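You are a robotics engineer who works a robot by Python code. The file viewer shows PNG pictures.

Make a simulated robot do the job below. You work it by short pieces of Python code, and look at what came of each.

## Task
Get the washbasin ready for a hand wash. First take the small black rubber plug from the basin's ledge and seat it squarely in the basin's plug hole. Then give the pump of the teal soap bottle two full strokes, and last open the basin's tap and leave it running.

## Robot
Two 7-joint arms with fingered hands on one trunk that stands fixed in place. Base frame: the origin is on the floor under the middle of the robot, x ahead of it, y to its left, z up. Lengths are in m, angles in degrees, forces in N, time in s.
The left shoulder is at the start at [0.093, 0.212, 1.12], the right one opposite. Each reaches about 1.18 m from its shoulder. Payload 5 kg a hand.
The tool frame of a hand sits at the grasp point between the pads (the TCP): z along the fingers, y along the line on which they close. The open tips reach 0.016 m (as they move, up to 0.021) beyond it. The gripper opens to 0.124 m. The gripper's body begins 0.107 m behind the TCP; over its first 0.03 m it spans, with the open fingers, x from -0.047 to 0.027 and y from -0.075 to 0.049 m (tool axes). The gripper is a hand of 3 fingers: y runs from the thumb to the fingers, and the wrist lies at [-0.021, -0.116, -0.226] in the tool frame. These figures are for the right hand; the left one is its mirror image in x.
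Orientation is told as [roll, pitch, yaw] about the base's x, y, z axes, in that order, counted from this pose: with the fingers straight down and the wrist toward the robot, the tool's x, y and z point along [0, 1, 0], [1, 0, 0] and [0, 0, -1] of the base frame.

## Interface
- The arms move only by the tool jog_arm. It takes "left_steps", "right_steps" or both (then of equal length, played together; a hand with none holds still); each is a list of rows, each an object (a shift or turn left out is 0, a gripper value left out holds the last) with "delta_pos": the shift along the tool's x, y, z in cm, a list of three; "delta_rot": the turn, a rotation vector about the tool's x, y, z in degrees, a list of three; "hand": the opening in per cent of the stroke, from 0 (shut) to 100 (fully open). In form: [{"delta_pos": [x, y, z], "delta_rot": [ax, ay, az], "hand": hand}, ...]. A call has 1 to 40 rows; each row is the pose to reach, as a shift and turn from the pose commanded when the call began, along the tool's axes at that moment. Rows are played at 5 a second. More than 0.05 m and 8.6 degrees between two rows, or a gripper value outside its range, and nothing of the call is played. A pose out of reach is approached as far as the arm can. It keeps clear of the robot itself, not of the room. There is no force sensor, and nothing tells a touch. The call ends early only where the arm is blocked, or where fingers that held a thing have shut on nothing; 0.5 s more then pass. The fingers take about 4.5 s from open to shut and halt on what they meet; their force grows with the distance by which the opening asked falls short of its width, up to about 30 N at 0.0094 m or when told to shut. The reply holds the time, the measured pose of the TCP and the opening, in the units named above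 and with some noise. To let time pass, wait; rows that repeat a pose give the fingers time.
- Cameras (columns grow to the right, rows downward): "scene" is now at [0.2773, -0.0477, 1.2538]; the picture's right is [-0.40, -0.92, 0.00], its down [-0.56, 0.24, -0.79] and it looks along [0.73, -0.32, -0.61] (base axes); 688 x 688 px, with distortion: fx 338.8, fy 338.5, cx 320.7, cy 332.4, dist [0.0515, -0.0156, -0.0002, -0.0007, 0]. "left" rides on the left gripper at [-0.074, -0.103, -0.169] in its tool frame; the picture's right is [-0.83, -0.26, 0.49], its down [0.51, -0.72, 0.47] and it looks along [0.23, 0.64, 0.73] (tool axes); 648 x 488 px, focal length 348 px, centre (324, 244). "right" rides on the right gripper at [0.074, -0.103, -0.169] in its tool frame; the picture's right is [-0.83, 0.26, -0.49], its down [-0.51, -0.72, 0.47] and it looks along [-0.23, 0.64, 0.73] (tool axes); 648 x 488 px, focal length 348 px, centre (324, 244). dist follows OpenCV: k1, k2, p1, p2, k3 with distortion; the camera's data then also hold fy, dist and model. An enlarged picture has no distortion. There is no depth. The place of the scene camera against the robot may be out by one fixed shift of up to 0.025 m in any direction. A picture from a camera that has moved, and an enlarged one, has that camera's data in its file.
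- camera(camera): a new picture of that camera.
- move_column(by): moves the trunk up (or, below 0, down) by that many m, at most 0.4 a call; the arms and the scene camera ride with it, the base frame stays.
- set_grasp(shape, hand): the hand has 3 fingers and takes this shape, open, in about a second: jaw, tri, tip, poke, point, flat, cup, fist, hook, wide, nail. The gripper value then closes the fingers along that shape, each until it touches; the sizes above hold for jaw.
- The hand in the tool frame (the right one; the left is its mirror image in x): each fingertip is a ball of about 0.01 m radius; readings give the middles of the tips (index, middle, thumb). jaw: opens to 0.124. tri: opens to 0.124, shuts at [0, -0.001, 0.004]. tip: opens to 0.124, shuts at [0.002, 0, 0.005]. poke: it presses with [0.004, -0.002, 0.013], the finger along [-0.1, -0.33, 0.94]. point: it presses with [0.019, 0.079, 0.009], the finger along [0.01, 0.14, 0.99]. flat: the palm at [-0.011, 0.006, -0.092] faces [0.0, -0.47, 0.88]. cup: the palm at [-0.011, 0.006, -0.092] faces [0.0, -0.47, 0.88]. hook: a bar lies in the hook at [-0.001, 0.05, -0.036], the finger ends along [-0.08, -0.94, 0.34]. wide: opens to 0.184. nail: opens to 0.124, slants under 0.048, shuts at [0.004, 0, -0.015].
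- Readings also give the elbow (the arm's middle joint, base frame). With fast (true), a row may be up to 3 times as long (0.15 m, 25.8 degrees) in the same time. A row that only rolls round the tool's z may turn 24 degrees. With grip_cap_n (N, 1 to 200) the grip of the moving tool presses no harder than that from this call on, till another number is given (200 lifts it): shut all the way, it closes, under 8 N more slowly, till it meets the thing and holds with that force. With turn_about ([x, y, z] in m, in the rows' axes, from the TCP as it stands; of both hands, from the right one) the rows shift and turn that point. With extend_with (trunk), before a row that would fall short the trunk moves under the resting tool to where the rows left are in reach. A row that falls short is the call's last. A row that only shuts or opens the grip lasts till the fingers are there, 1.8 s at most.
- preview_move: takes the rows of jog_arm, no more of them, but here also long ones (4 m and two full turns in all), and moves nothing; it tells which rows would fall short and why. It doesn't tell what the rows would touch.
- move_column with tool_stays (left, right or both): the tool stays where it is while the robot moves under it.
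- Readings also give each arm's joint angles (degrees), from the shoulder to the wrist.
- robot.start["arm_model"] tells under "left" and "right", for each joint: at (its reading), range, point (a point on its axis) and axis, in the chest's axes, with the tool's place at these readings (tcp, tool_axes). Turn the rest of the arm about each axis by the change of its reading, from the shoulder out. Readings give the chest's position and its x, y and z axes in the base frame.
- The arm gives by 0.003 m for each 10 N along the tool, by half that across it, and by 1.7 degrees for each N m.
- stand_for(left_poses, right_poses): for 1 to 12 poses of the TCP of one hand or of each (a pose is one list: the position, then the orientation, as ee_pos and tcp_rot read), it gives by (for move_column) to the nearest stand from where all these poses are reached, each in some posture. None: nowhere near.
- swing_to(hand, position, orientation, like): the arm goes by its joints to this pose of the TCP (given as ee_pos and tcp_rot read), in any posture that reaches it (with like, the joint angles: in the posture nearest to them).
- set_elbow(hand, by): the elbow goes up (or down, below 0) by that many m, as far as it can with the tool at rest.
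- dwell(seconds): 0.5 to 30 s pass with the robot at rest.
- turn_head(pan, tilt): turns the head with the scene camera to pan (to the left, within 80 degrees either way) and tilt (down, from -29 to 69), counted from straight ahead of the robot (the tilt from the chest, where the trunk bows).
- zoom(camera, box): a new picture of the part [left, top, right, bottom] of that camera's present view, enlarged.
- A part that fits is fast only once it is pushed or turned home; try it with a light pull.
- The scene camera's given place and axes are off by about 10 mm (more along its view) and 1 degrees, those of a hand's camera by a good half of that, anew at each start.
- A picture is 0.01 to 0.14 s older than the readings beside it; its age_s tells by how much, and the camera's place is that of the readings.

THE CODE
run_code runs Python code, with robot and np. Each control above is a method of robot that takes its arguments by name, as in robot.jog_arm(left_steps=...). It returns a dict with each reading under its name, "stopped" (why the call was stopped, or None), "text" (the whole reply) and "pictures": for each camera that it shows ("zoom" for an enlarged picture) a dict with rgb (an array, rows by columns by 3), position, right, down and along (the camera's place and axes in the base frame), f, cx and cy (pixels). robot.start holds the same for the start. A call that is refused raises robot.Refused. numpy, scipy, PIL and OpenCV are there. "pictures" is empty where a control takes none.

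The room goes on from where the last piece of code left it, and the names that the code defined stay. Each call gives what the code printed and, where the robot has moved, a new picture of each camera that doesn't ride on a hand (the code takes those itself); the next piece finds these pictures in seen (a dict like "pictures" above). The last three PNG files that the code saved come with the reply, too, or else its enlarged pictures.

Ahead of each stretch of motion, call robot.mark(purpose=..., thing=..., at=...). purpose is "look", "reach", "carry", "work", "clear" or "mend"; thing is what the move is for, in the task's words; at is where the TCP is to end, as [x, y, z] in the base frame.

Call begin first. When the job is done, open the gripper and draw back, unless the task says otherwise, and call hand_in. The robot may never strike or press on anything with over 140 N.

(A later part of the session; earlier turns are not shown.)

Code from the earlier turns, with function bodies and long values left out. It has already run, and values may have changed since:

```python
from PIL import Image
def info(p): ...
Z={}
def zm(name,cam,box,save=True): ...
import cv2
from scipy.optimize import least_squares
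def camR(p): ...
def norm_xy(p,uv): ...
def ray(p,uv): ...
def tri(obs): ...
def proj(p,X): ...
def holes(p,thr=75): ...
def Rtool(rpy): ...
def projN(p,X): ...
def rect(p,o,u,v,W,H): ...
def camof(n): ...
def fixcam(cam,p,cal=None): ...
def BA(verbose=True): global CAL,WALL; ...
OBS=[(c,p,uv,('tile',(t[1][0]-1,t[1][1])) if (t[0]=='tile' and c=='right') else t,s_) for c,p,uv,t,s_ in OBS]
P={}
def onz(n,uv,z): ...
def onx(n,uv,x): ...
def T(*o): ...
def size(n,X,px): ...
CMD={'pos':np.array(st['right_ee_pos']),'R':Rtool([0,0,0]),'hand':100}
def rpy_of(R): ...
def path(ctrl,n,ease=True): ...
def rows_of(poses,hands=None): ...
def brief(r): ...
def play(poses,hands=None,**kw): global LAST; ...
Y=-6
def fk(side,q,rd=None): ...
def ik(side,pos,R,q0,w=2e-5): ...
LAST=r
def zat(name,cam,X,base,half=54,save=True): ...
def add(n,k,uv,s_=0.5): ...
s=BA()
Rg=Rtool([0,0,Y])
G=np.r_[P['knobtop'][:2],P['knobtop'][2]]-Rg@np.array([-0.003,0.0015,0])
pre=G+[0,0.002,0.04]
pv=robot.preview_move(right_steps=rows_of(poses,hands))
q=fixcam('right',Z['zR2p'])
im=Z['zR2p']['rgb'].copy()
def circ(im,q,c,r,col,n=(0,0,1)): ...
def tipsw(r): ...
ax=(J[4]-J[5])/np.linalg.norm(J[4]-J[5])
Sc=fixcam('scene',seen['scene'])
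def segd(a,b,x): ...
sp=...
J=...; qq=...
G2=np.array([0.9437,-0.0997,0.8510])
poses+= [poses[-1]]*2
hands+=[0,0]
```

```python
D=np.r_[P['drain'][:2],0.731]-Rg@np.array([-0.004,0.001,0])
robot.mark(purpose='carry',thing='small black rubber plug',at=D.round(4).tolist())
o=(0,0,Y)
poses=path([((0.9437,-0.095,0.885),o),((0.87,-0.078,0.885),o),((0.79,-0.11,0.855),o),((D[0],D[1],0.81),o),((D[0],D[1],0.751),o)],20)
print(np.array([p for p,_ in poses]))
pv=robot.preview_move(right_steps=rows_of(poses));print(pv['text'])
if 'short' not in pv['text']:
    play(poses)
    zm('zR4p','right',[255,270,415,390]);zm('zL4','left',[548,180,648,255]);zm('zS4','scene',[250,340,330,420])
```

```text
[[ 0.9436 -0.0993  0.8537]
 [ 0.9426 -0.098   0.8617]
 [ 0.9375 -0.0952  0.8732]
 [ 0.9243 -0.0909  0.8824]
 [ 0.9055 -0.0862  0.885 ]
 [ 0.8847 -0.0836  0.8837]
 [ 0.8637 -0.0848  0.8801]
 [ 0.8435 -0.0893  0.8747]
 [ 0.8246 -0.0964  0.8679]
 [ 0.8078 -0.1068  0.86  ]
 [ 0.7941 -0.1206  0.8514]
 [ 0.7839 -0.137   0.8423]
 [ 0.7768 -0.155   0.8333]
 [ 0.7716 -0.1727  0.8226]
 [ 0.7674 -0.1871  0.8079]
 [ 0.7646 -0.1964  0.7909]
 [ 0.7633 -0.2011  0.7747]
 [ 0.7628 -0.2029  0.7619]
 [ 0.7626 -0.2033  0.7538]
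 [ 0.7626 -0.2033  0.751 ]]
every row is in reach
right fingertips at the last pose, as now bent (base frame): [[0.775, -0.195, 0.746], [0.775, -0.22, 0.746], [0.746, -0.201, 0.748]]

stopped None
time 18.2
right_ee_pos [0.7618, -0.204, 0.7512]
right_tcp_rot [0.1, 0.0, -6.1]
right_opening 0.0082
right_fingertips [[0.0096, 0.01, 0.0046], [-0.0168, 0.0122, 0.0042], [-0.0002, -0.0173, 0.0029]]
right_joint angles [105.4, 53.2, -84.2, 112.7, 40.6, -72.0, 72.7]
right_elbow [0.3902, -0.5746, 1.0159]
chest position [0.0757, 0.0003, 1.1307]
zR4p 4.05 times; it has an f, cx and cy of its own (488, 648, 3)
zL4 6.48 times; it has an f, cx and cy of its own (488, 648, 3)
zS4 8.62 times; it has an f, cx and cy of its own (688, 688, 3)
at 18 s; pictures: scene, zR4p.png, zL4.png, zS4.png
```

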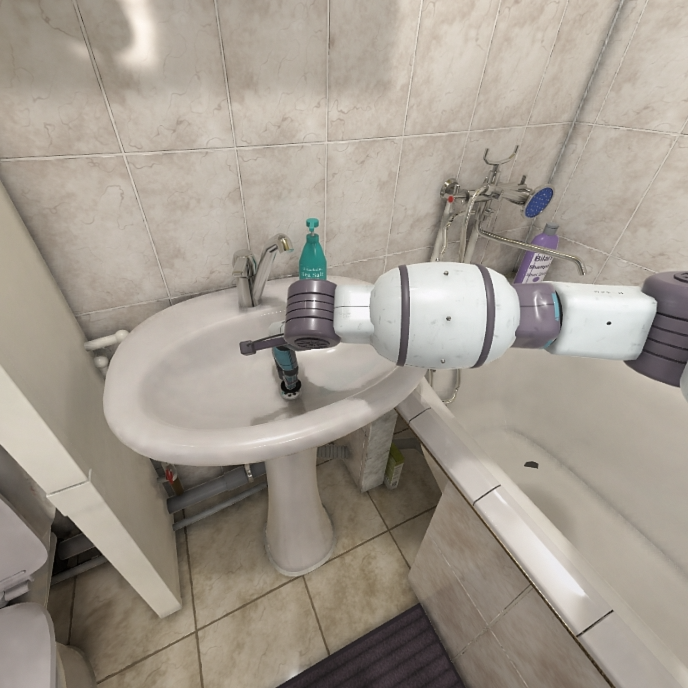

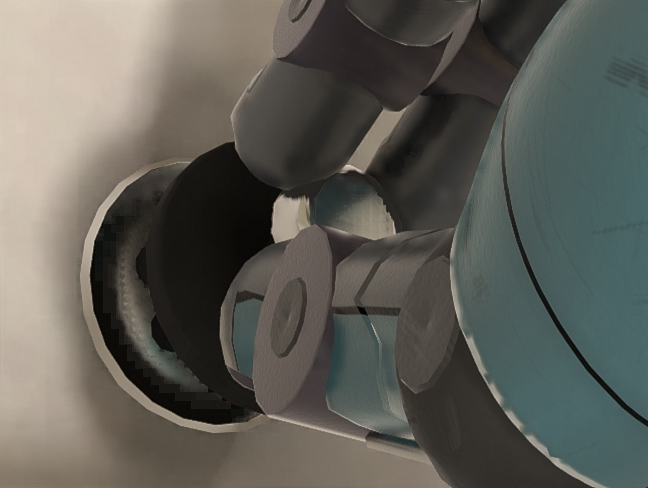

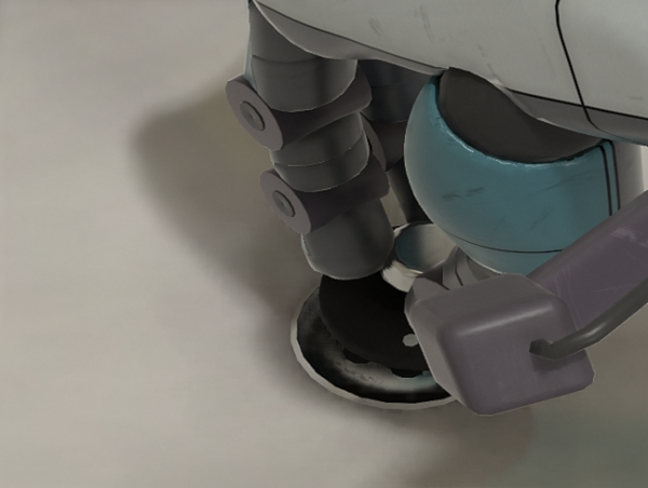

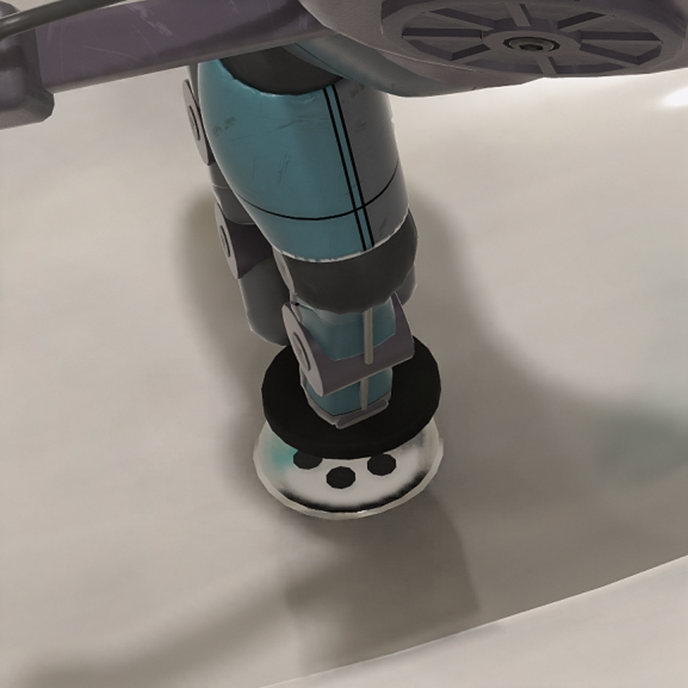

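```python
def hull_cyl(q,c,rings,nrm=(0,0,1)):
    n=np.array(nrm,float);n/=np.linalg.norm(n);a=np.cross(n,[1,0,0]);a/=np.linalg.norm(a);b=np.cross(n,a)
    th=np.linspace(0,2*np.pi,180,endpoint=False)
    X=np.vstack([np.array(c)+n*h+r*(np.outer(np.cos(th),a)+np.outer(np.sin(th),b)) for r,h in rings])
    return cv2.convexHull(projN(q,X).astype(np.float32))
def fitcyl(edges,c0,rings,tilt=False):
    def f(x):
        r=[]
        for n,E in edges.items():
            q=fixcam(camof(n),Z[n]);H=hull_cyl(q,c0+x[:3]/1000,[(a+x[3]/1000,h) for a,h in rings],(x[4]/57.3,x[5]/57.3,1))
            r+=[cv2.pointPolygonTest(H,(float(u),float(v)),True)*size(n,c0,1)*1000 for u,v in E]
        return np.r_[r,x[4:]*(0.02 if tilt else 10)]
    def jac(x): return np.array([(f(x+d)-f(x-d))/0.2 for d in np.eye(6)*0.1]).T
    s=least_squares(f,np.zeros(6),jac);return c0+s.x[:3]/1000,s.x[3:],np.sqrt(np.mean(s.fun**2))
plugE={'zR4p':[(232,142),(200,153),(170,183),(152,220),(147,262),(153,307),(172,348),(200,382),(235,404),(258,412)],
'zL4':[(322,280),(318,298),(324,322),(342,345),(368,362),(395,369),(420,371)],
'zS4':[(286,346),(268,367),(261,392),(266,420),(285,442),(315,455),(350,458),(390,450),(420,432),(438,408),(441,380),(432,355),(416,339)]}
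drE={'zR4p':[(188,158),(155,160),(120,182),(94,215),(81,260),(83,310),(100,355),(130,395),(170,422),(212,433),(250,428)],
'zL4':[(316,286),(298,308),(290,335),(298,363),(322,387),(355,403),(400,410),(440,406)],
'zS4':[(263,427),(252,455),(258,480),(280,503),(315,517),(350,519),(390,510),(422,492),(440,465),(443,447),(437,425)]}
pc=fitcyl(plugE,np.r_[P['drain'][:2],0.7285],[(0.0225,0),(0.0225,-0.0035)]);print(pc)
print(fitcyl(plugE,np.r_[P['drain'][:2],0.7285],[(0.0225,0),(0.0225,-0.0035)],True))
dc=fitcyl(drE,P['drain'],[(0.024,0),(0.024,-0.0005)]);print(dc);print(fitcyl(drE,P['drain'],[(0.024,0),(0.024,-0.0005)],True))
E0={'zSp':[(270,314),(225,345),(206,385),(212,420),(245,449),(300,462),(370,458),(430,438),(475,405),(490,370),(482,330),(450,303),(400,291)],
'zLp':[(248,197),(212,235),(201,280),(215,320),(255,349),(310,354),(380,335),(430,295),(451,245),(442,203),(410,173),(370,164)],
'zR1p':[(310,131),(260,145),(222,182),(208,230),(222,285),(265,330),(320,347),(380,338),(425,300),(442,245),(432,203)]}
print(fitcyl(E0,P['disc'],[(0.0225,0),(0.0225,-0.0035)],True))
```

```text
(array([ 0.7618, -0.2085,  0.7261]), array([-0.7458,  0.0017,  0.0025]), np.float64(0.5616585284777761))
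(array([ 0.7618, -0.2085,  0.7262]), array([-0.6864,  1.4526,  1.4375]), np.float64(0.5444195931218367))
(array([ 0.7656, -0.2078,  0.6996]), array([-0.3726,  0.0015, -0.0008]), np.float64(0.6198776540060021))
(array([ 0.7656, -0.2078,  0.6992]), array([-0.287 ,  1.4624, -1.1191]), np.float64(0.6116135987956578))
(array([ 0.9443, -0.1025,  0.8285]), array([-0.5583, -0.4339,  0.3021]), np.float64(0.13123020143019784))
at 18 s; pictures: none, as the robot has not moved
```

```python
def fitxy(n,E,c0,rings):
    q=fixcam(camof(n),Z[n])
    def f(x):
        H=hull_cyl(q,c0+np.r_[x,0]/1000,rings);return np.array([cv2.pointPolygonTest(H,(float(u),float(v)),True)*size(n,c0,1)*1000 for u,v in E])
    s=least_squares(f,np.zeros(2),lambda x:np.array([(f(x+d)-f(x-d))/0.2 for d in np.eye(2)*0.1]).T);return c0+np.r_[s.x,0]/1000,np.sqrt(np.mean(s.fun**2))
for n in plugE:
    a,ea=fitxy(n,plugE[n],np.r_[P['drain'][:2],0.7282],[(0.0219,0),(0.0219,-0.0035)]);b,eb=fitxy(n,drE[n],np.r_[P['drain'][:2],0.7020],[(0.0238,0),(0.0238,-0.0005)])
    print(n,a,b,b-a,round(ea,2),round(eb,2),Z[n]['position'])
```

```text
zR4p [ 0.7618 -0.2076  0.7282] [ 0.7656 -0.2071  0.702 ] [ 0.0038  0.0004 -0.0262] 0.17 0.17 [ 0.6691 -0.119   0.9195]
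zL4 [ 0.7595 -0.2078  0.7282] [ 0.7635 -0.2073  0.702 ] [ 0.004   0.0005 -0.0262] 0.18 0.14 [0.4765 0.086  1.3968]
zS4 [ 0.7601 -0.208   0.7282] [ 0.7637 -0.2072  0.702 ] [ 0.0036  0.0008 -0.0262] 0.3 0.35 [ 0.2776 -0.0476  1.2532]
at 18 s; pictures: none, as the robot has not moved
```

```python
D2=np.r_[CMD['pos'][:2]+[0.0032,0.0006],0.7280]
robot.mark(purpose='carry',thing='small black rubber plug',at=D2.round(4).tolist())
poses=path([((D2[0],D2[1],0.742),o),(D2,o)],7)
play(poses)
zm('zR5p','right',[255,270,415,390]);zm('zL5','left',[548,180,648,255]);zm('zS5','scene',[250,340,330,420])
```

```text
stopped None
time 19.9
right_ee_pos [0.766, -0.2013, 0.7302]
right_tcp_rot [0.1, -0.1, -6.1]
right_opening 0.0082
right_fingertips [[0.0096, 0.01, 0.0046], [-0.0159, 0.0135, 0.0047], [-0.0002, -0.0173, 0.0029]]
right_joint angles [103.6, 52.4, -84.4, 111.3, 38.7, -70.6, 73.1]
right_elbow [0.3978, -0.568, 1.009]
chest position [0.0752, 0.0002, 1.1308]
zR5p 4.05 times; it has an f, cx and cy of its own (488, 648, 3)
zL5 6.48 times; it has an f, cx and cy of its own (488, 648, 3)
zS5 8.62 times; it has an f, cx and cy of its own (688, 688, 3)
at 20 s; pictures: scene, zR5p.png, zL5.png, zS5.png
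```

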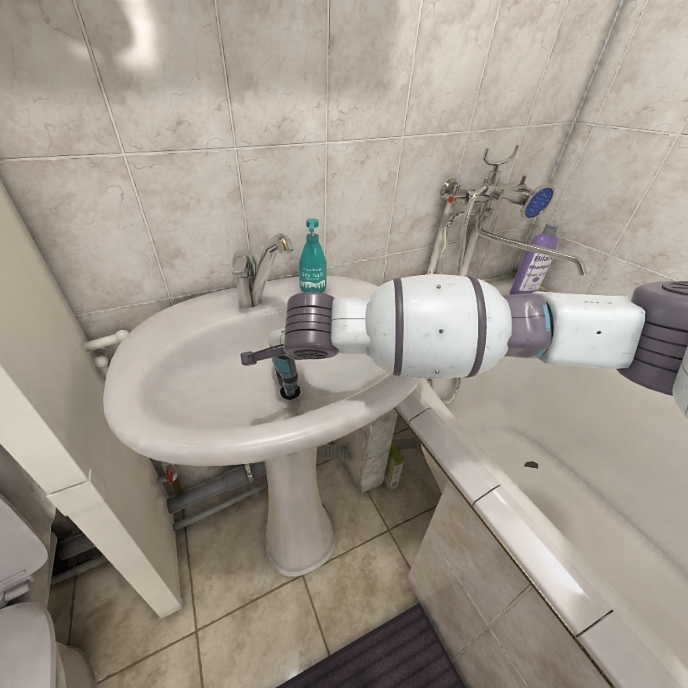

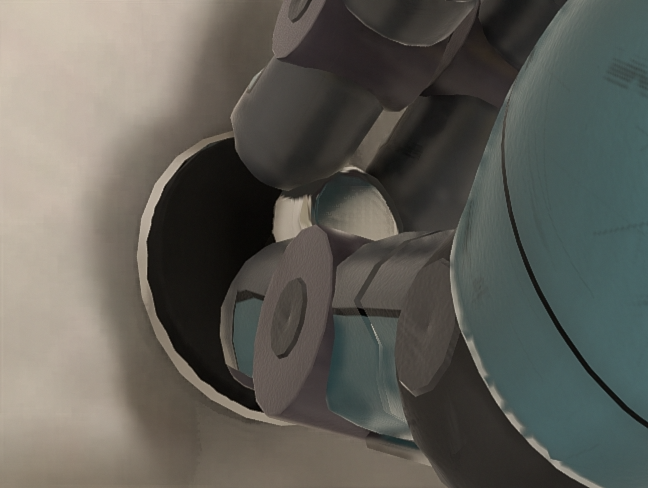

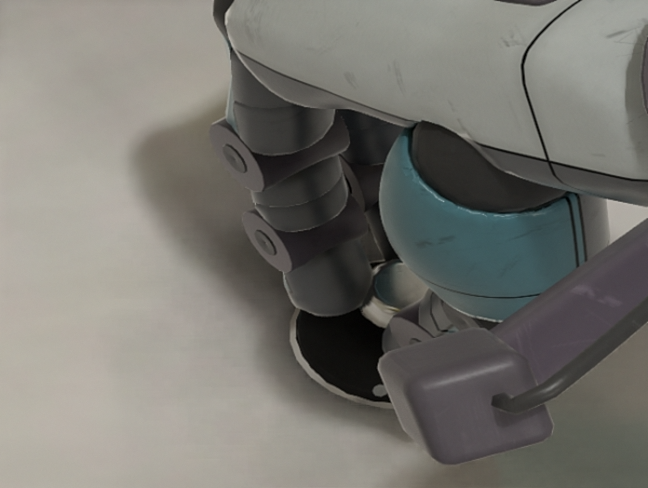

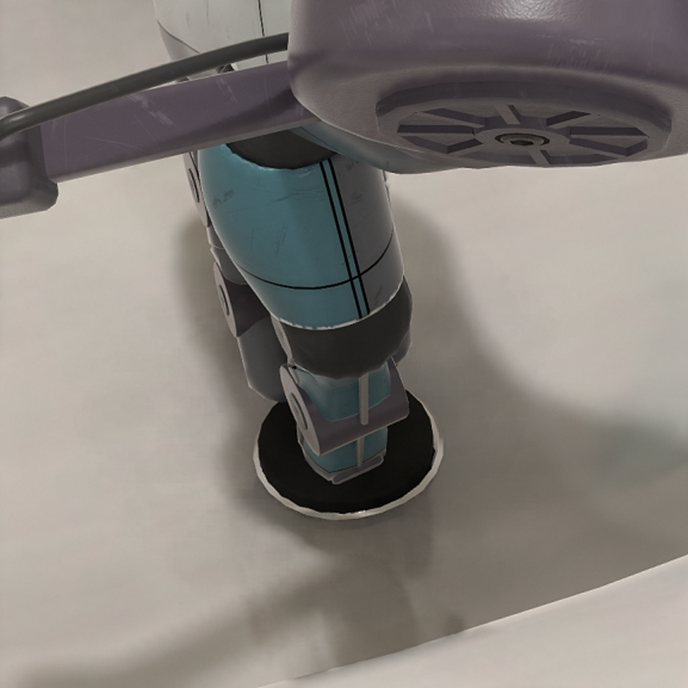

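```python
up=np.array([0.765,-0.225,0.81])
robot.mark(purpose='clear',thing='small black rubber plug',at=up.tolist())
p0=CMD['pos'].copy()
keep=dict(CMD);CMD['pos']=p0+[0,0,0.0015]
lift=path([((p0[0],p0[1],0.775),o),(up,o)],7);CMD.update(keep)
poses=[(p0+[0,0,0.0015],Rg),(p0+[0,0,0.0015],Rg),(p0+[0,0,0.0015],Rg)]+lift
hands=[12,32,32]+[32]*7
play(poses,hands)
Z['R6']=robot.camera(camera='right')['pictures']['right']
zat('zR6p','right',P['drain'],Z['R6'],70);zm('zL6','left',[568,196,648,256]);zm('zS6','scene',[260,358,320,418])
```

```text
stopped None
time 23.1
right_ee_pos [0.7649, -0.2245, 0.8108]
right_tcp_rot [0.2, 0.0, -6.1]
right_opening 0.0384
right_fingertips [[0.0096, 0.0291, 0.005], [-0.0167, 0.0286, 0.0047], [-0.0007, -0.0313, 0.0037]]
right_joint angles [108.6, 55.9, -81.2, 114.0, 46.1, -74.1, 68.6]
right_elbow [0.3784, -0.5853, 1.0436]
chest position [0.0758, -0.0005, 1.1318]
zR6p 4.63 times; it has an f, cx and cy of its own (488, 648, 3)
zL6 8.10 times; it has an f, cx and cy of its own (488, 648, 3)
zS6 11.48 times; it has an f, cx and cy of its own (688, 688, 3)
at 23 s; pictures: scene, zR6p.png, zL6.png, zS6.png
```

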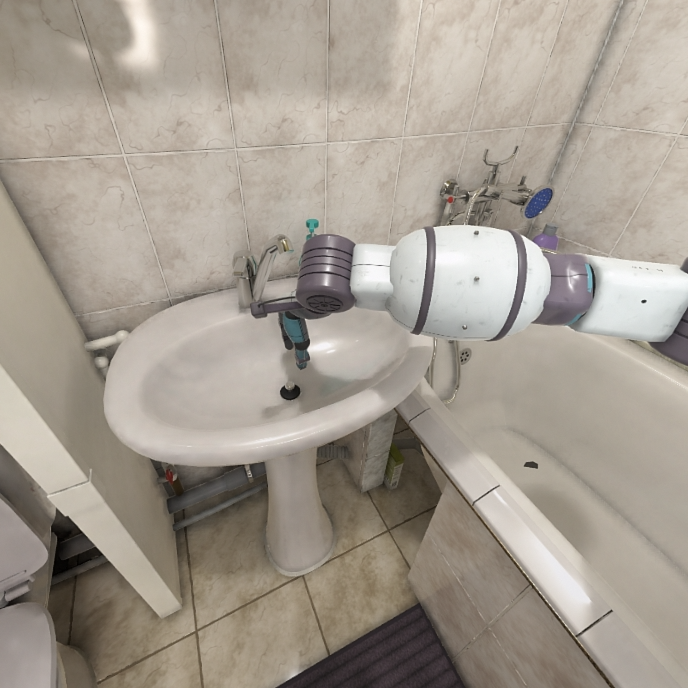

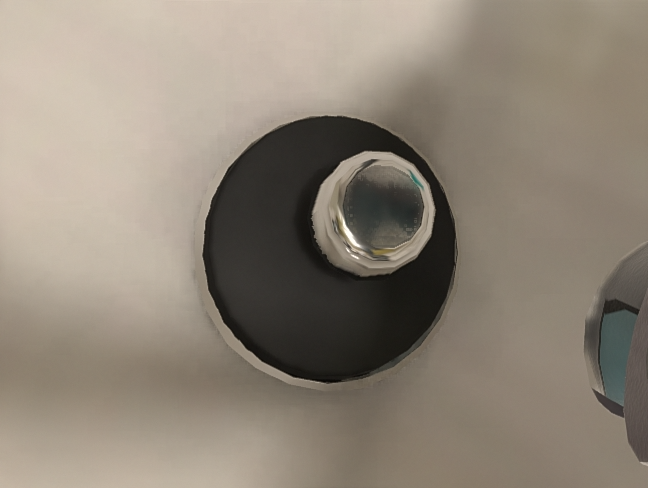

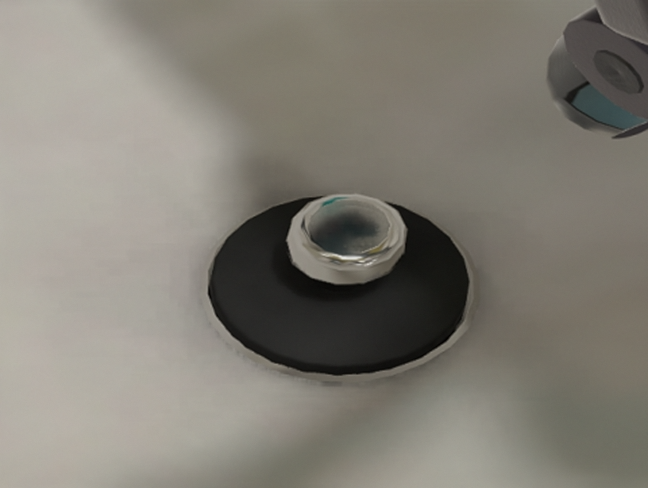

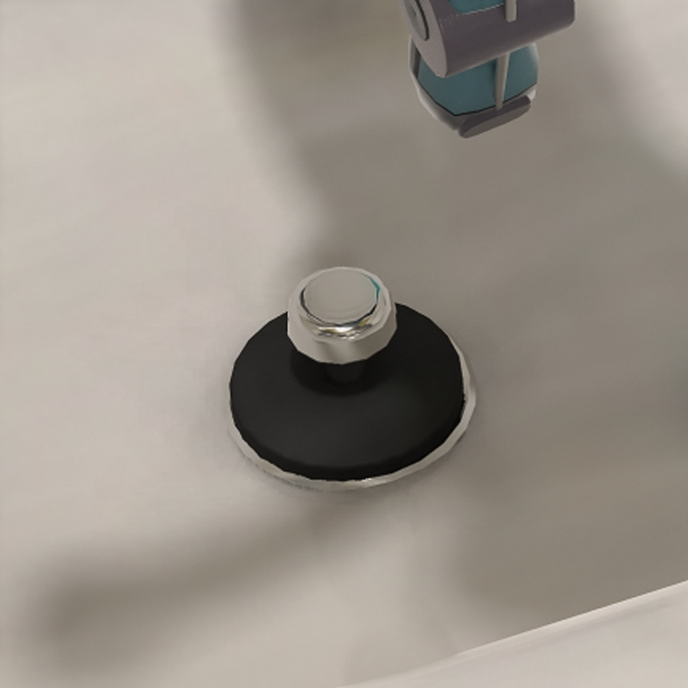

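```python
PT=np.r_[(P['pumptop'][:2]+P['stem'][:2])/2,P['pumptop'][2]]
robot.mark(purpose='reach',thing='pump of the teal soap bottle',at=(PT+[0,0,0.015]).round(4).tolist())
r=robot.set_grasp(shape='poke',hand='right');LAST=r;print(r['text'])
zm('zS7','scene',[290,208,335,253])
Z['R7']=robot.camera(camera='right')['pictures']['right'];Image.fromarray(Z['R7']['rgb']).save('R7.png')
Z['L7']=robot.camera(camera='left')['pictures']['left'];Image.fromarray(Z['L7']['rgb']).save('L7.png')
```

```text
time: 24.7
left_ee_pos: [0.5793, 0.1602, 1.2274]
left_tcp_rot: [0.1, 0.0, 0.1]
left_opening: 0.1237
left_shape: jaw
left_fingertips: [[-0.0091, 0.0708, 0.0044], [0.0152, 0.0715, 0.0058], [0.0003, -0.0724, 0.0015]]
left_joint angles: [133.6, 47.0, -50.5, 123.5, 83.7, -115.1, 68.6]
left_elbow: [0.4317, 0.5427, 1.1951]
right_ee_pos: [0.765, -0.2243, 0.8107]
right_tcp_rot: [0.1, -0.1, -6.1]
right_opening: 0.0
right_shape: poke
right_fingertips: [[0.0046, 0.0065, 0.0049], [-0.0128, -0.0038, -0.0534], [0.0163, 0.0006, -0.0445]]
right_joint angles: [108.6, 55.9, -81.2, 114.0, 46.1, -74.1, 68.6]
right_elbow: [0.3784, -0.5853, 1.0436]
trunk travel left (down, up): [-0.31, 0.254]
chest position: [0.0758, -0.0005, 1.1318]
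chest axes: [[0.8246, 0.0, -0.5657], [0.0, 1.0, 0.0], [0.5657, 0.0, 0.8246]]
head pan, tilt: [-23.7, 37.4]
zS7 15.33 times; it has an f, cx and cy of its own (688, 688, 3)
at 25 s; pictures: scene, zS7.png, R7.png, L7.png
```

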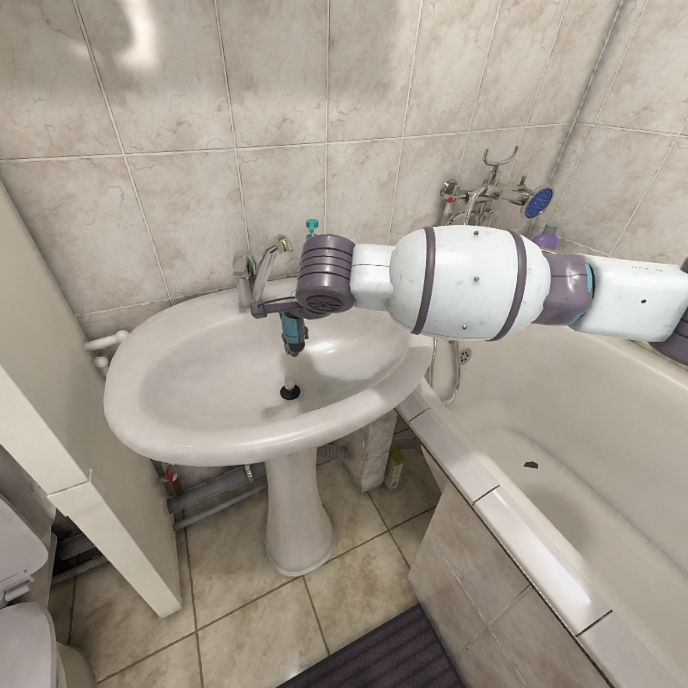

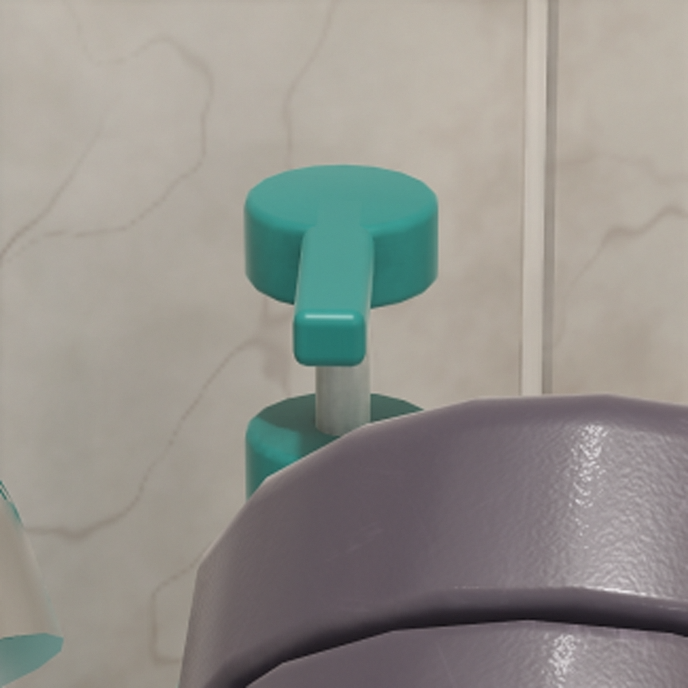

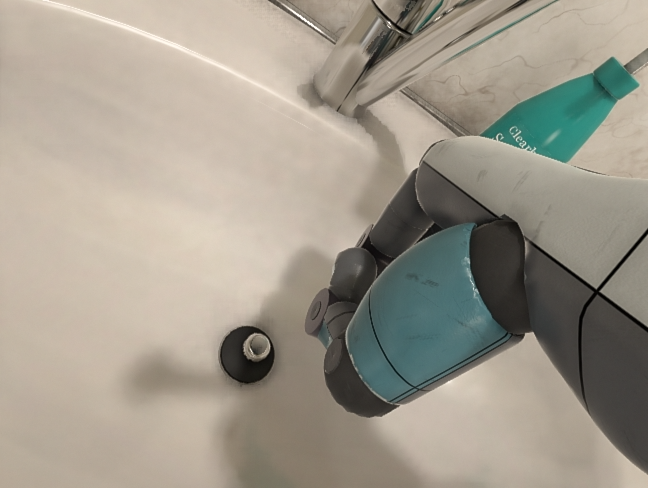

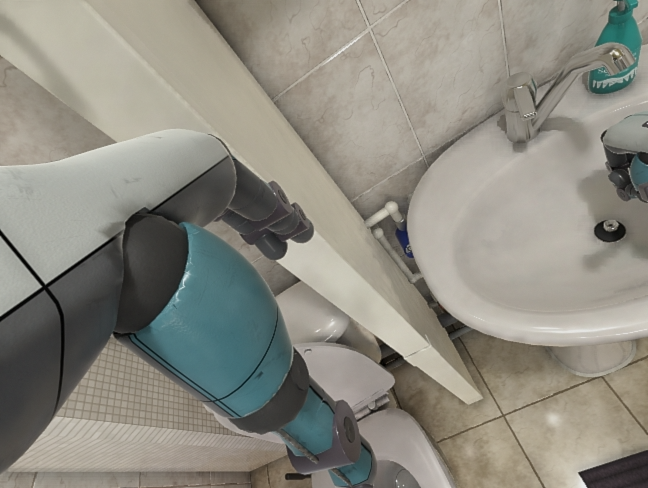

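```python
add('zS7','pumptop',(342,197),.5);add('zS7','stem',(343,427),.6);add('R7','stem',(626,70),1.5)
s=BA(False);print(2*s.cost,P['pumptop'],P['stem'])
PT=np.r_[(P['pumptop'][:2]+2*P['stem'][:2])/3,P['pumptop'][2]]
op=(0,-20,-6);Rp=Rtool(op);tipT=np.array(LAST['right_fingertips'][0])
def tcp_for(tip,R,t=None): return np.array(tip)-R@(tipT if t is None else t)
A=tcp_for(PT+[0,0,0.01+0.014],Rp)
poses=path([((0.765,-0.33,0.90),(0,-5,-6)),((0.80,-0.35,1.05),(0,-14,-6)),((A[0]-0.01,A[1],1.075),op),(A,op)],18)
qq=np.array(LAST['right_joint angles'])
for p,R in poses:
    qq,e=ik('right',p,R,qq);J=fk('right',qq)[2]
    d=[min(segd(sp[0],sp[i],p+R@np.array(t))[0] for i in (1,2)) for t in ([0.074,-0.103,-0.169],[0.02,0.04,-0.1],[0.02,-0.04,-0.1],[0,0,0],[0,-0.02,-0.15])]
    print(p,np.round(d,3),round(np.linalg.norm(p-P['nozzle']),3))
pv=robot.preview_move(right_steps=rows_of(poses));print(pv['text'])
```

```text
20.261054453619252 [ 0.9534 -0.3417  0.9973] [ 0.9524 -0.3415  0.9637]
[ 0.765  -0.2284  0.813 ] [0.179 0.089 0.131 0.193 0.085] 0.251
[ 0.7651 -0.2383  0.8217] [0.175 0.078 0.124 0.184 0.082] 0.242
[ 0.7654 -0.2534  0.8358] [0.17  0.062 0.115 0.171 0.082] 0.227
[ 0.7661 -0.272   0.8546] [0.167 0.048 0.107 0.156 0.088] 0.208
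[ 0.7676 -0.2917  0.877 ] [0.168 0.045 0.105 0.142 0.102] 0.189
[ 0.77   -0.3101  0.9018] [0.174 0.059 0.109 0.13  0.121] 0.17
[ 0.7735 -0.3253  0.9284] [0.184 0.081 0.118 0.121 0.143] 0.154
[ 0.7785 -0.3362  0.9566] [0.197 0.101 0.131 0.114 0.164] 0.14
[ 0.7854 -0.3414  0.9859] [0.21  0.12  0.144 0.11  0.181] 0.129
[ 0.7971 -0.3448  1.0137] [0.22  0.14  0.155 0.111 0.196] 0.12
[ 0.8156 -0.3472  1.0375] [0.223 0.158 0.161 0.116 0.208] 0.11
[ 0.8409 -0.3481  1.0543] [0.218 0.173 0.162 0.12  0.214] 0.098
[ 0.8704 -0.3475  1.0631] [0.207 0.185 0.159 0.127 0.214] 0.085
[ 0.9002 -0.3465  1.0645] [0.193 0.194 0.155 0.137 0.211] 0.076
[ 0.925  -0.3457  1.0562] [0.174 0.197 0.147 0.145 0.203] 0.068
[ 0.9387 -0.3454  1.0407] [0.155 0.192 0.137 0.145 0.191] 0.059
[ 0.9435 -0.3453  1.0282] [0.141 0.186 0.129 0.143 0.182] 0.052
[ 0.9445 -0.3453  1.0237] [0.137 0.184 0.126 0.142 0.178] 0.049
every row is in reach
right fingertips at the last pose, as now bent (base frame): [[0.952, -0.342, 1.021], [0.921, -0.356, 1.073], [0.931, -0.329, 1.065]]
at 25 s; pictures: scene
```

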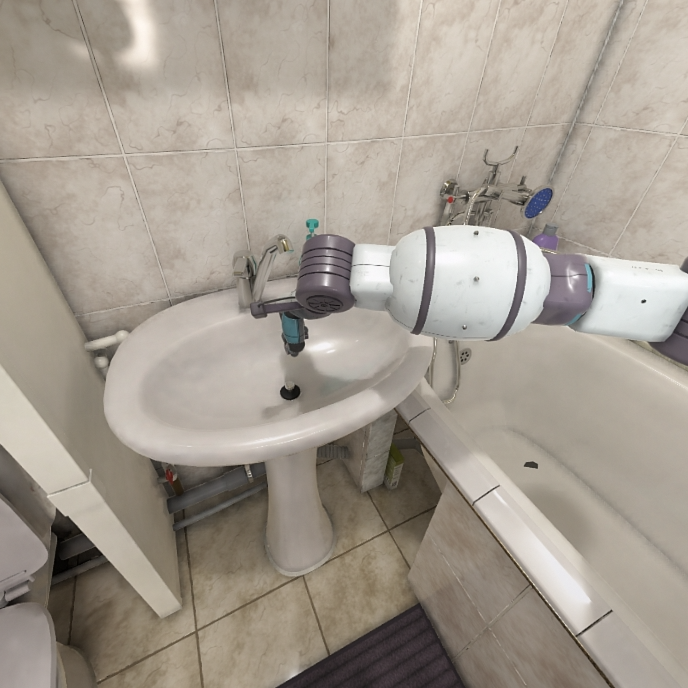

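```python
poses=path([((0.755,-0.34,0.86),(0,-5,-6)),((0.80,-0.35,1.05),(0,-14,-6)),((A[0]-0.01,A[1],1.068),op),(A,op)],18)
print(min(segd(sp[0],sp[i],p+R@np.array([0.02,0.04,-0.1]))[0] for i in (1,2) for p,R in poses))
pv=robot.preview_move(right_steps=rows_of(poses));print(pv['text'])
if 'short' not in pv['text']:
    robot.mark(purpose='reach',thing='pump of the teal soap bottle',at=A.round(4).tolist())
    play(poses,grip_cap_n=200)
    Z['R8']=robot.camera(camera='right')['pictures']['right'];Image.fromarray(Z['R8']['rgb']).save('R8.png')
    zat('zR8','right',PT,Z['R8'],90);zm('zS8','scene',[272,185,352,265])
```

```text
0.0635593689638632
every row is in reach
right fingertips at the last pose, as now bent (base frame): [[0.952, -0.342, 1.021], [0.921, -0.356, 1.073], [0.931, -0.329, 1.065]]

stopped None
time 28.8
right_ee_pos [0.9431, -0.3443, 1.0234]
right_tcp_rot [-0.1, -20.0, -6.0]
right_opening 0.0
right_fingertips [[0.0046, 0.0011, 0.0044], [-0.0138, -0.004, -0.0571], [0.0078, -0.0048, -0.0495]]
right_joint angles [119.9, 55.1, -74.4, 93.8, 46.4, -61.6, 50.7]
right_elbow [0.3935, -0.5857, 1.1046]
chest position [0.0749, -0.0005, 1.1311]
zR8 3.59 times; it has an f, cx and cy of its own (488, 648, 3)
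zS8 8.63 times; it has an f, cx and cy of its own (688, 688, 3)
at 29 s; pictures: scene, R8.png, zR8.png, zS8.png
```

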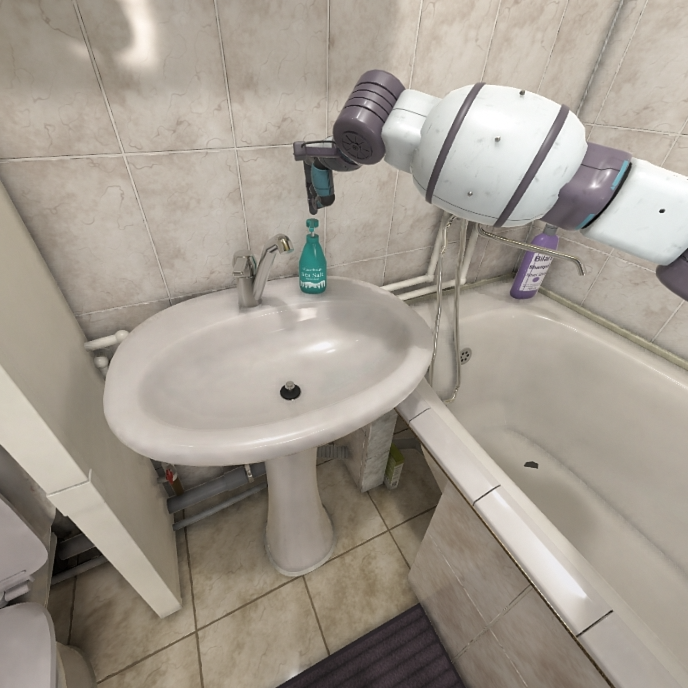

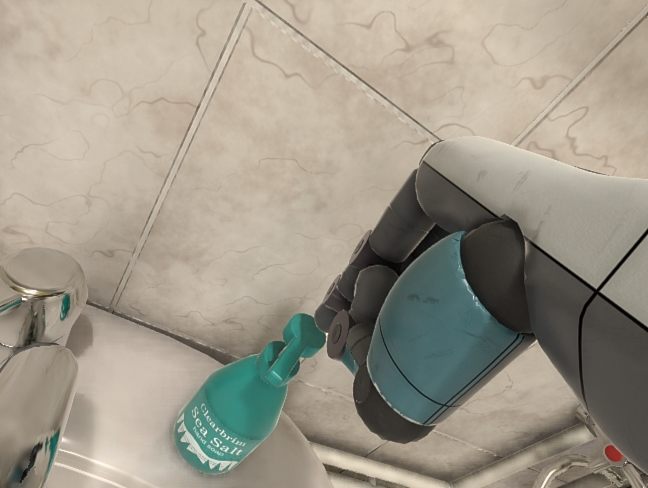

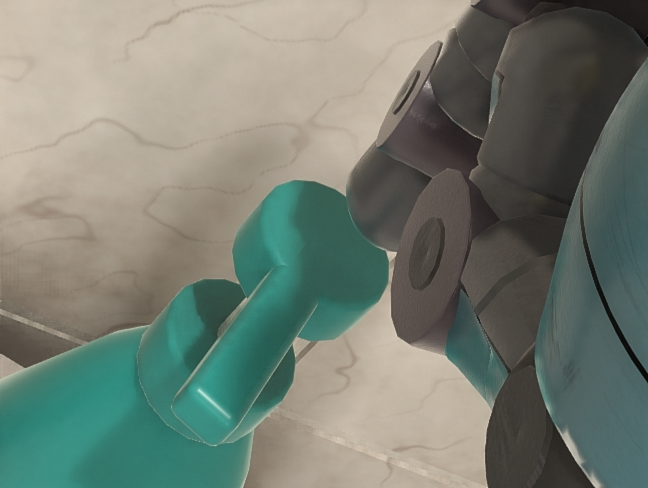

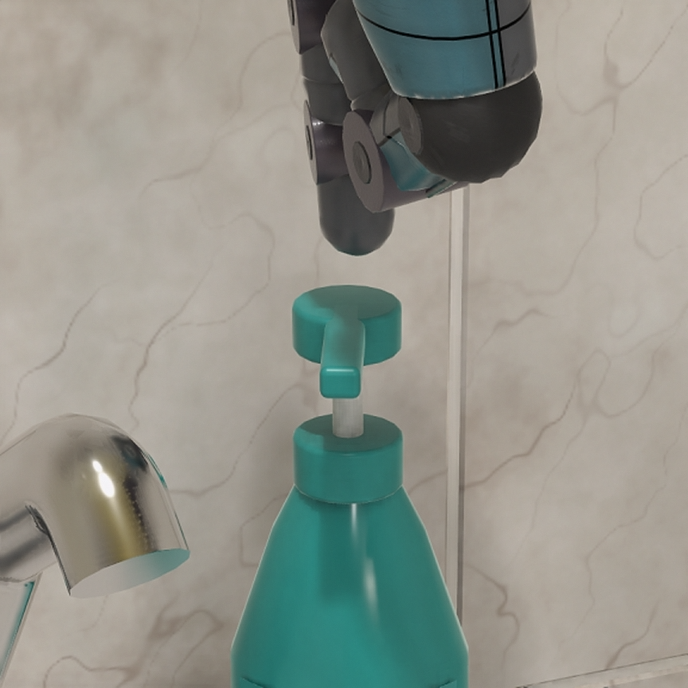

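```python
pe={'zR8':[(296,180),(275,187),(247,216),(233,250),(237,280),(305,339),(335,337),(366,313),(386,285),(388,258),(325,184),(343,194)],
'zS8':[(345,285),(310,290),(293,305),(293,345),(305,358),(380,360),(400,348),(401,305),(385,291)]}
ce={'zR8':[(210,278),(182,288),(152,322),(240,285),(294,365),(284,398),(255,428)],'zS8':[(294,435),(294,470),(310,420),(380,417),(402,433),(403,475)]}
h=fitcyl(pe,PT,[(0.0128,0),(0.0137,-0.001),(0.0137,-0.011)]);print(h)
print(fitcyl(ce,PT-[0,0,0.034],[(0.0128,0),(0.0137,-0.001),(0.0137,-0.015)]))
print(T(('zR8',(397,198)),('zS8',(357,218))),tipsw(LAST)[0])
for n in ['zR8','zS8']: print(proj(fixcam(camof(n),Z[n]),tipsw(LAST)[0]),proj(fixcam(camof(n),Z[n]),PT))
```

```text
(array([ 0.9551, -0.3424,  0.9966]), array([0.0888, 0.    , 0.0002]), np.float64(0.11237484552184619))
(array([ 0.9551, -0.3425,  0.9623]), array([ 0.6813, -0.    ,  0.0002]), np.float64(0.12861454401776756))
(array([ 0.9452, -0.341 ,  1.0208]), array([0.0002, 0.0002])) [ 0.9461 -0.34    1.0196]
[389.2495 196.1376] [326.4422 245.3227]
[351.0065 222.3686] [347.0624 302.8888]
at 29 s; pictures: none, as the robot has not moved
```

```python
top=CMD['pos']+[0.0085,-0.0015,-0.008]
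bot=top.copy();bot[2]=CMD['pos'][2]-0.040
robot.mark(purpose='work',thing='pump of the teal soap bottle',at=bot.round(4).tolist())
c0=CMD['pos'].copy()
poses=[(c0+[0.004,-0.0007,-0.002],Rp),(c0+[0.008,-0.0014,-0.006],Rp)]+[(np.r_[top[:2],c0[2]-d],Rp) for d in (0.011,0.017,0.023,0.029,0.034,0.038,0.040)]
play(poses)
print(CMD['pos'],tipsw(LAST)[0])
zat('zR9','right',PT,Z['R8'],90);zm('zS9','scene',[272,185,352,265]);zm('zL9','left',[560,0,648,100])
```

```text
stopped None
time 31.0
right_ee_pos [0.9518, -0.3461, 0.9909]
right_tcp_rot [0.1, -20.6, -5.9]
right_opening 0.0
right_fingertips [[0.0038, 0.0014, 0.0043], [-0.0138, -0.004, -0.0571], [0.0078, -0.0033, -0.0499]]
right_joint angles [116.8, 54.7, -74.2, 92.8, 43.7, -58.9, 51.9]
right_elbow [0.3949, -0.5809, 1.0887]
chest position [0.0748, 0.0017, 1.1312]
[ 0.953  -0.3468  0.9837] [ 0.955  -0.3426  0.9874]
zR9 3.59 times; it has an f, cx and cy of its own (488, 648, 3)
zS9 8.63 times; it has an f, cx and cy of its own (688, 688, 3)
zL9 4.88 times; it has an f, cx and cy of its own (488, 648, 3)
at 33 s; pictures: scene, zR9.png, zS9.png, zL9.png
```

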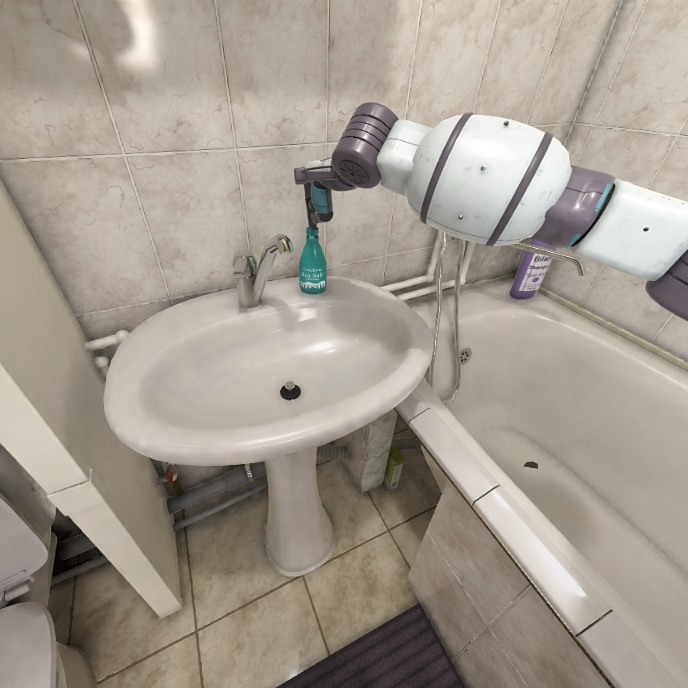

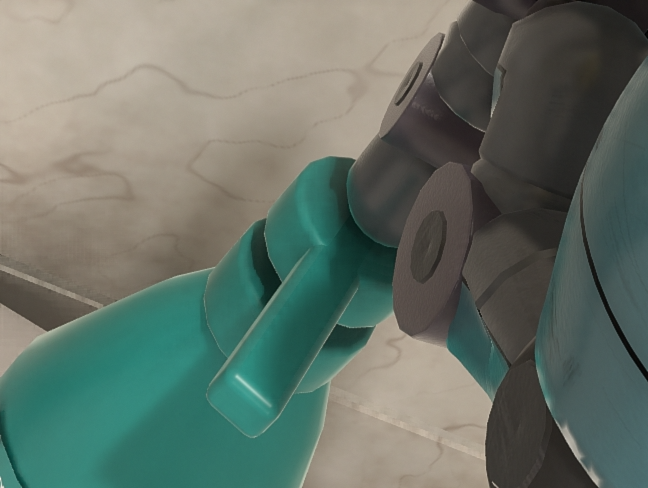

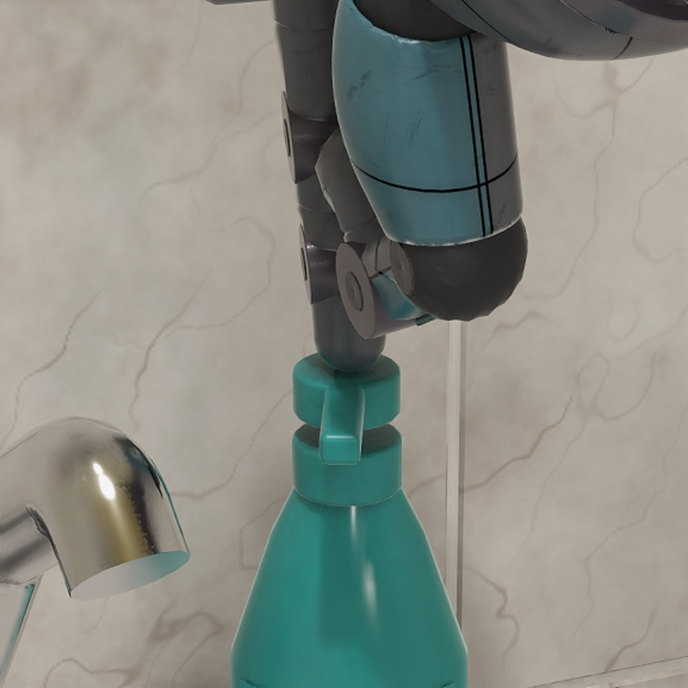

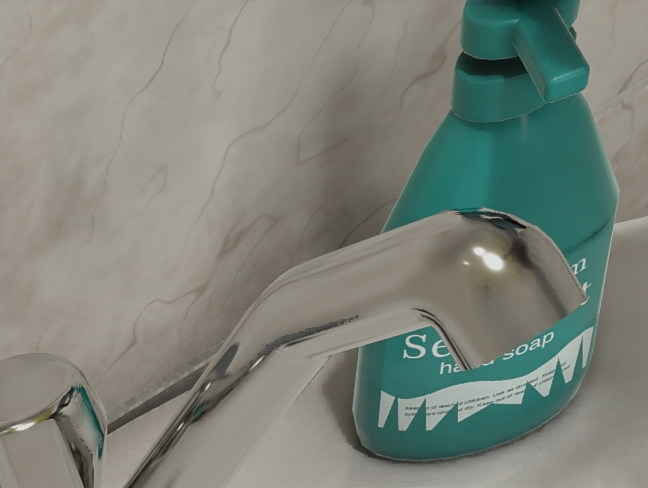

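```python
b2=bot-[0,0,0.004]
robot.mark(purpose='work',thing='pump of the teal soap bottle',at=b2.round(4).tolist())
play([(bot-[0,0,0.002],Rp),(b2,Rp)])
print(CMD['pos'],tipsw(LAST)[0])
zm('zS10','scene',[272,185,352,265]);zm('zL10','left',[560,0,648,100])
Image.fromarray(np.hstack([cv2.resize(Z[n]['rgb'][0:150,430:620],None,fx=2,fy=2,interpolation=cv2.INTER_CUBIC) for n in ['zLb','zL9','zL10']])).save('cmp.png')
```

```text
stopped None
time 34.1
right_ee_pos [0.9522, -0.3461, 0.9908]
right_tcp_rot [0.1, -20.8, -6.1]
right_opening 0.0
right_fingertips [[0.0051, 0.0017, 0.004], [-0.0138, -0.004, -0.0571], [0.0082, -0.0053, -0.0493]]
right_joint angles [117.3, 54.9, -75.2, 92.8, 43.5, -58.3, 52.6]
right_elbow [0.3932, -0.5825, 1.0905]
chest position [0.0733, 0.001, 1.131]
[ 0.953  -0.3468  0.9797] [ 0.9557 -0.3413  0.9877]
zS10 8.63 times; it has an f, cx and cy of its own (688, 688, 3)
zL10 4.88 times; it has an f, cx and cy of its own (488, 648, 3)
at 35 s; pictures: scene, zS10.png, zL10.png, cmp.png
```

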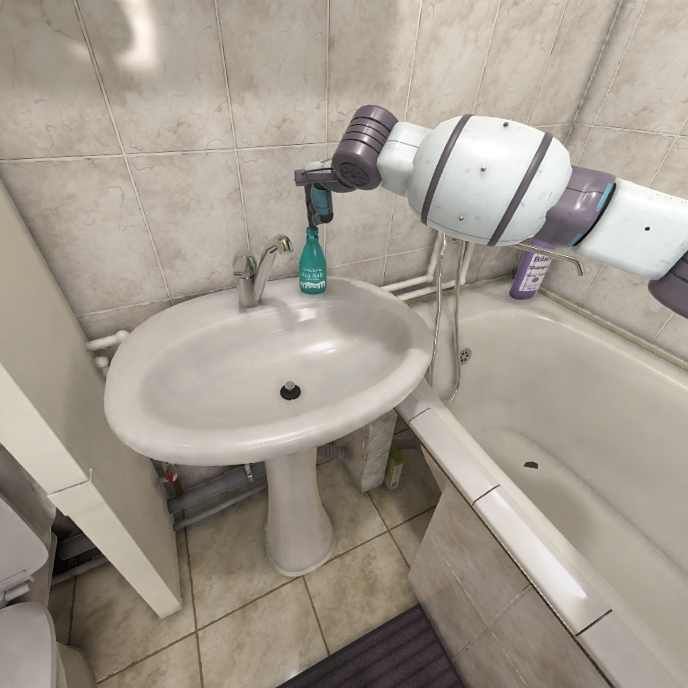

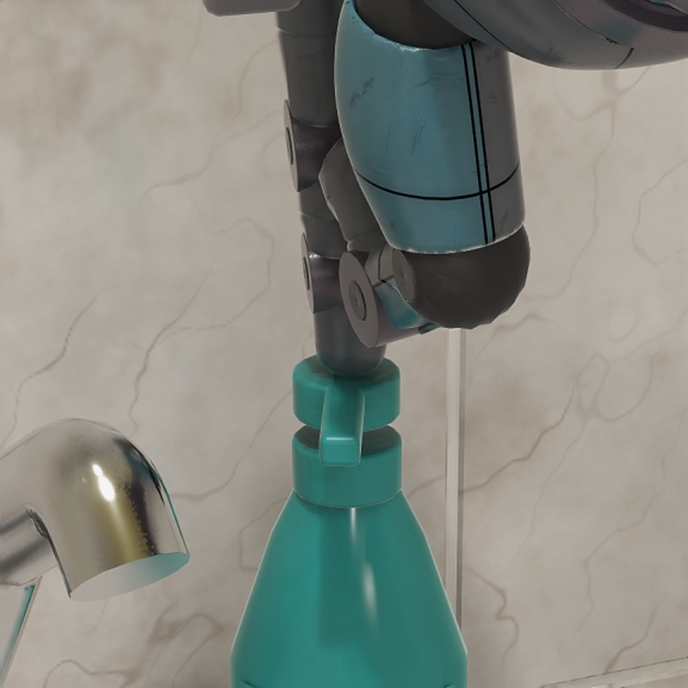

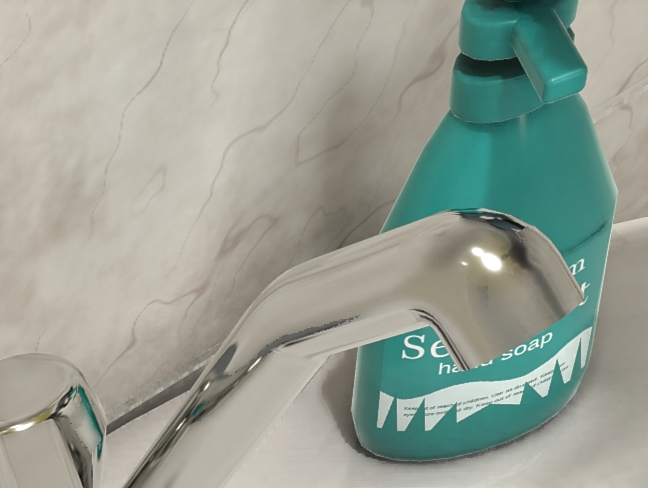

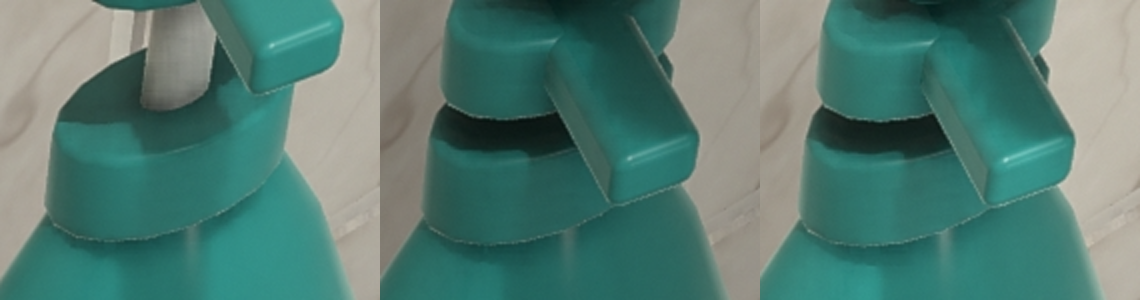

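```python
robot.mark(purpose='work',thing='pump of the teal soap bottle',at=top.round(4).tolist())
play(path([(top,op)],6))
zm('zS11','scene',[272,185,352,265]);zm('zL11','left',[540,0,648,160])
```

```text
stopped None
time 36.3
right_ee_pos [0.9524, -0.3457, 1.0164]
right_tcp_rot [0.0, -20.1, -6.0]
right_opening 0.0
right_fingertips [[0.0051, 0.0017, 0.004], [-0.0138, -0.004, -0.0571], [0.0082, -0.0053, -0.0493]]
right_joint angles [119.0, 54.4, -73.8, 92.3, 46.0, -60.8, 50.0]
right_elbow [0.3972, -0.5823, 1.0992]
chest position [0.0769, -0.0005, 1.1313]
zS11 8.63 times; it has an f, cx and cy of its own (688, 688, 3)
zL11 3.05 times; it has an f, cx and cy of its own (488, 648, 3)
at 36 s; pictures: scene, zS11.png, zL11.png
```

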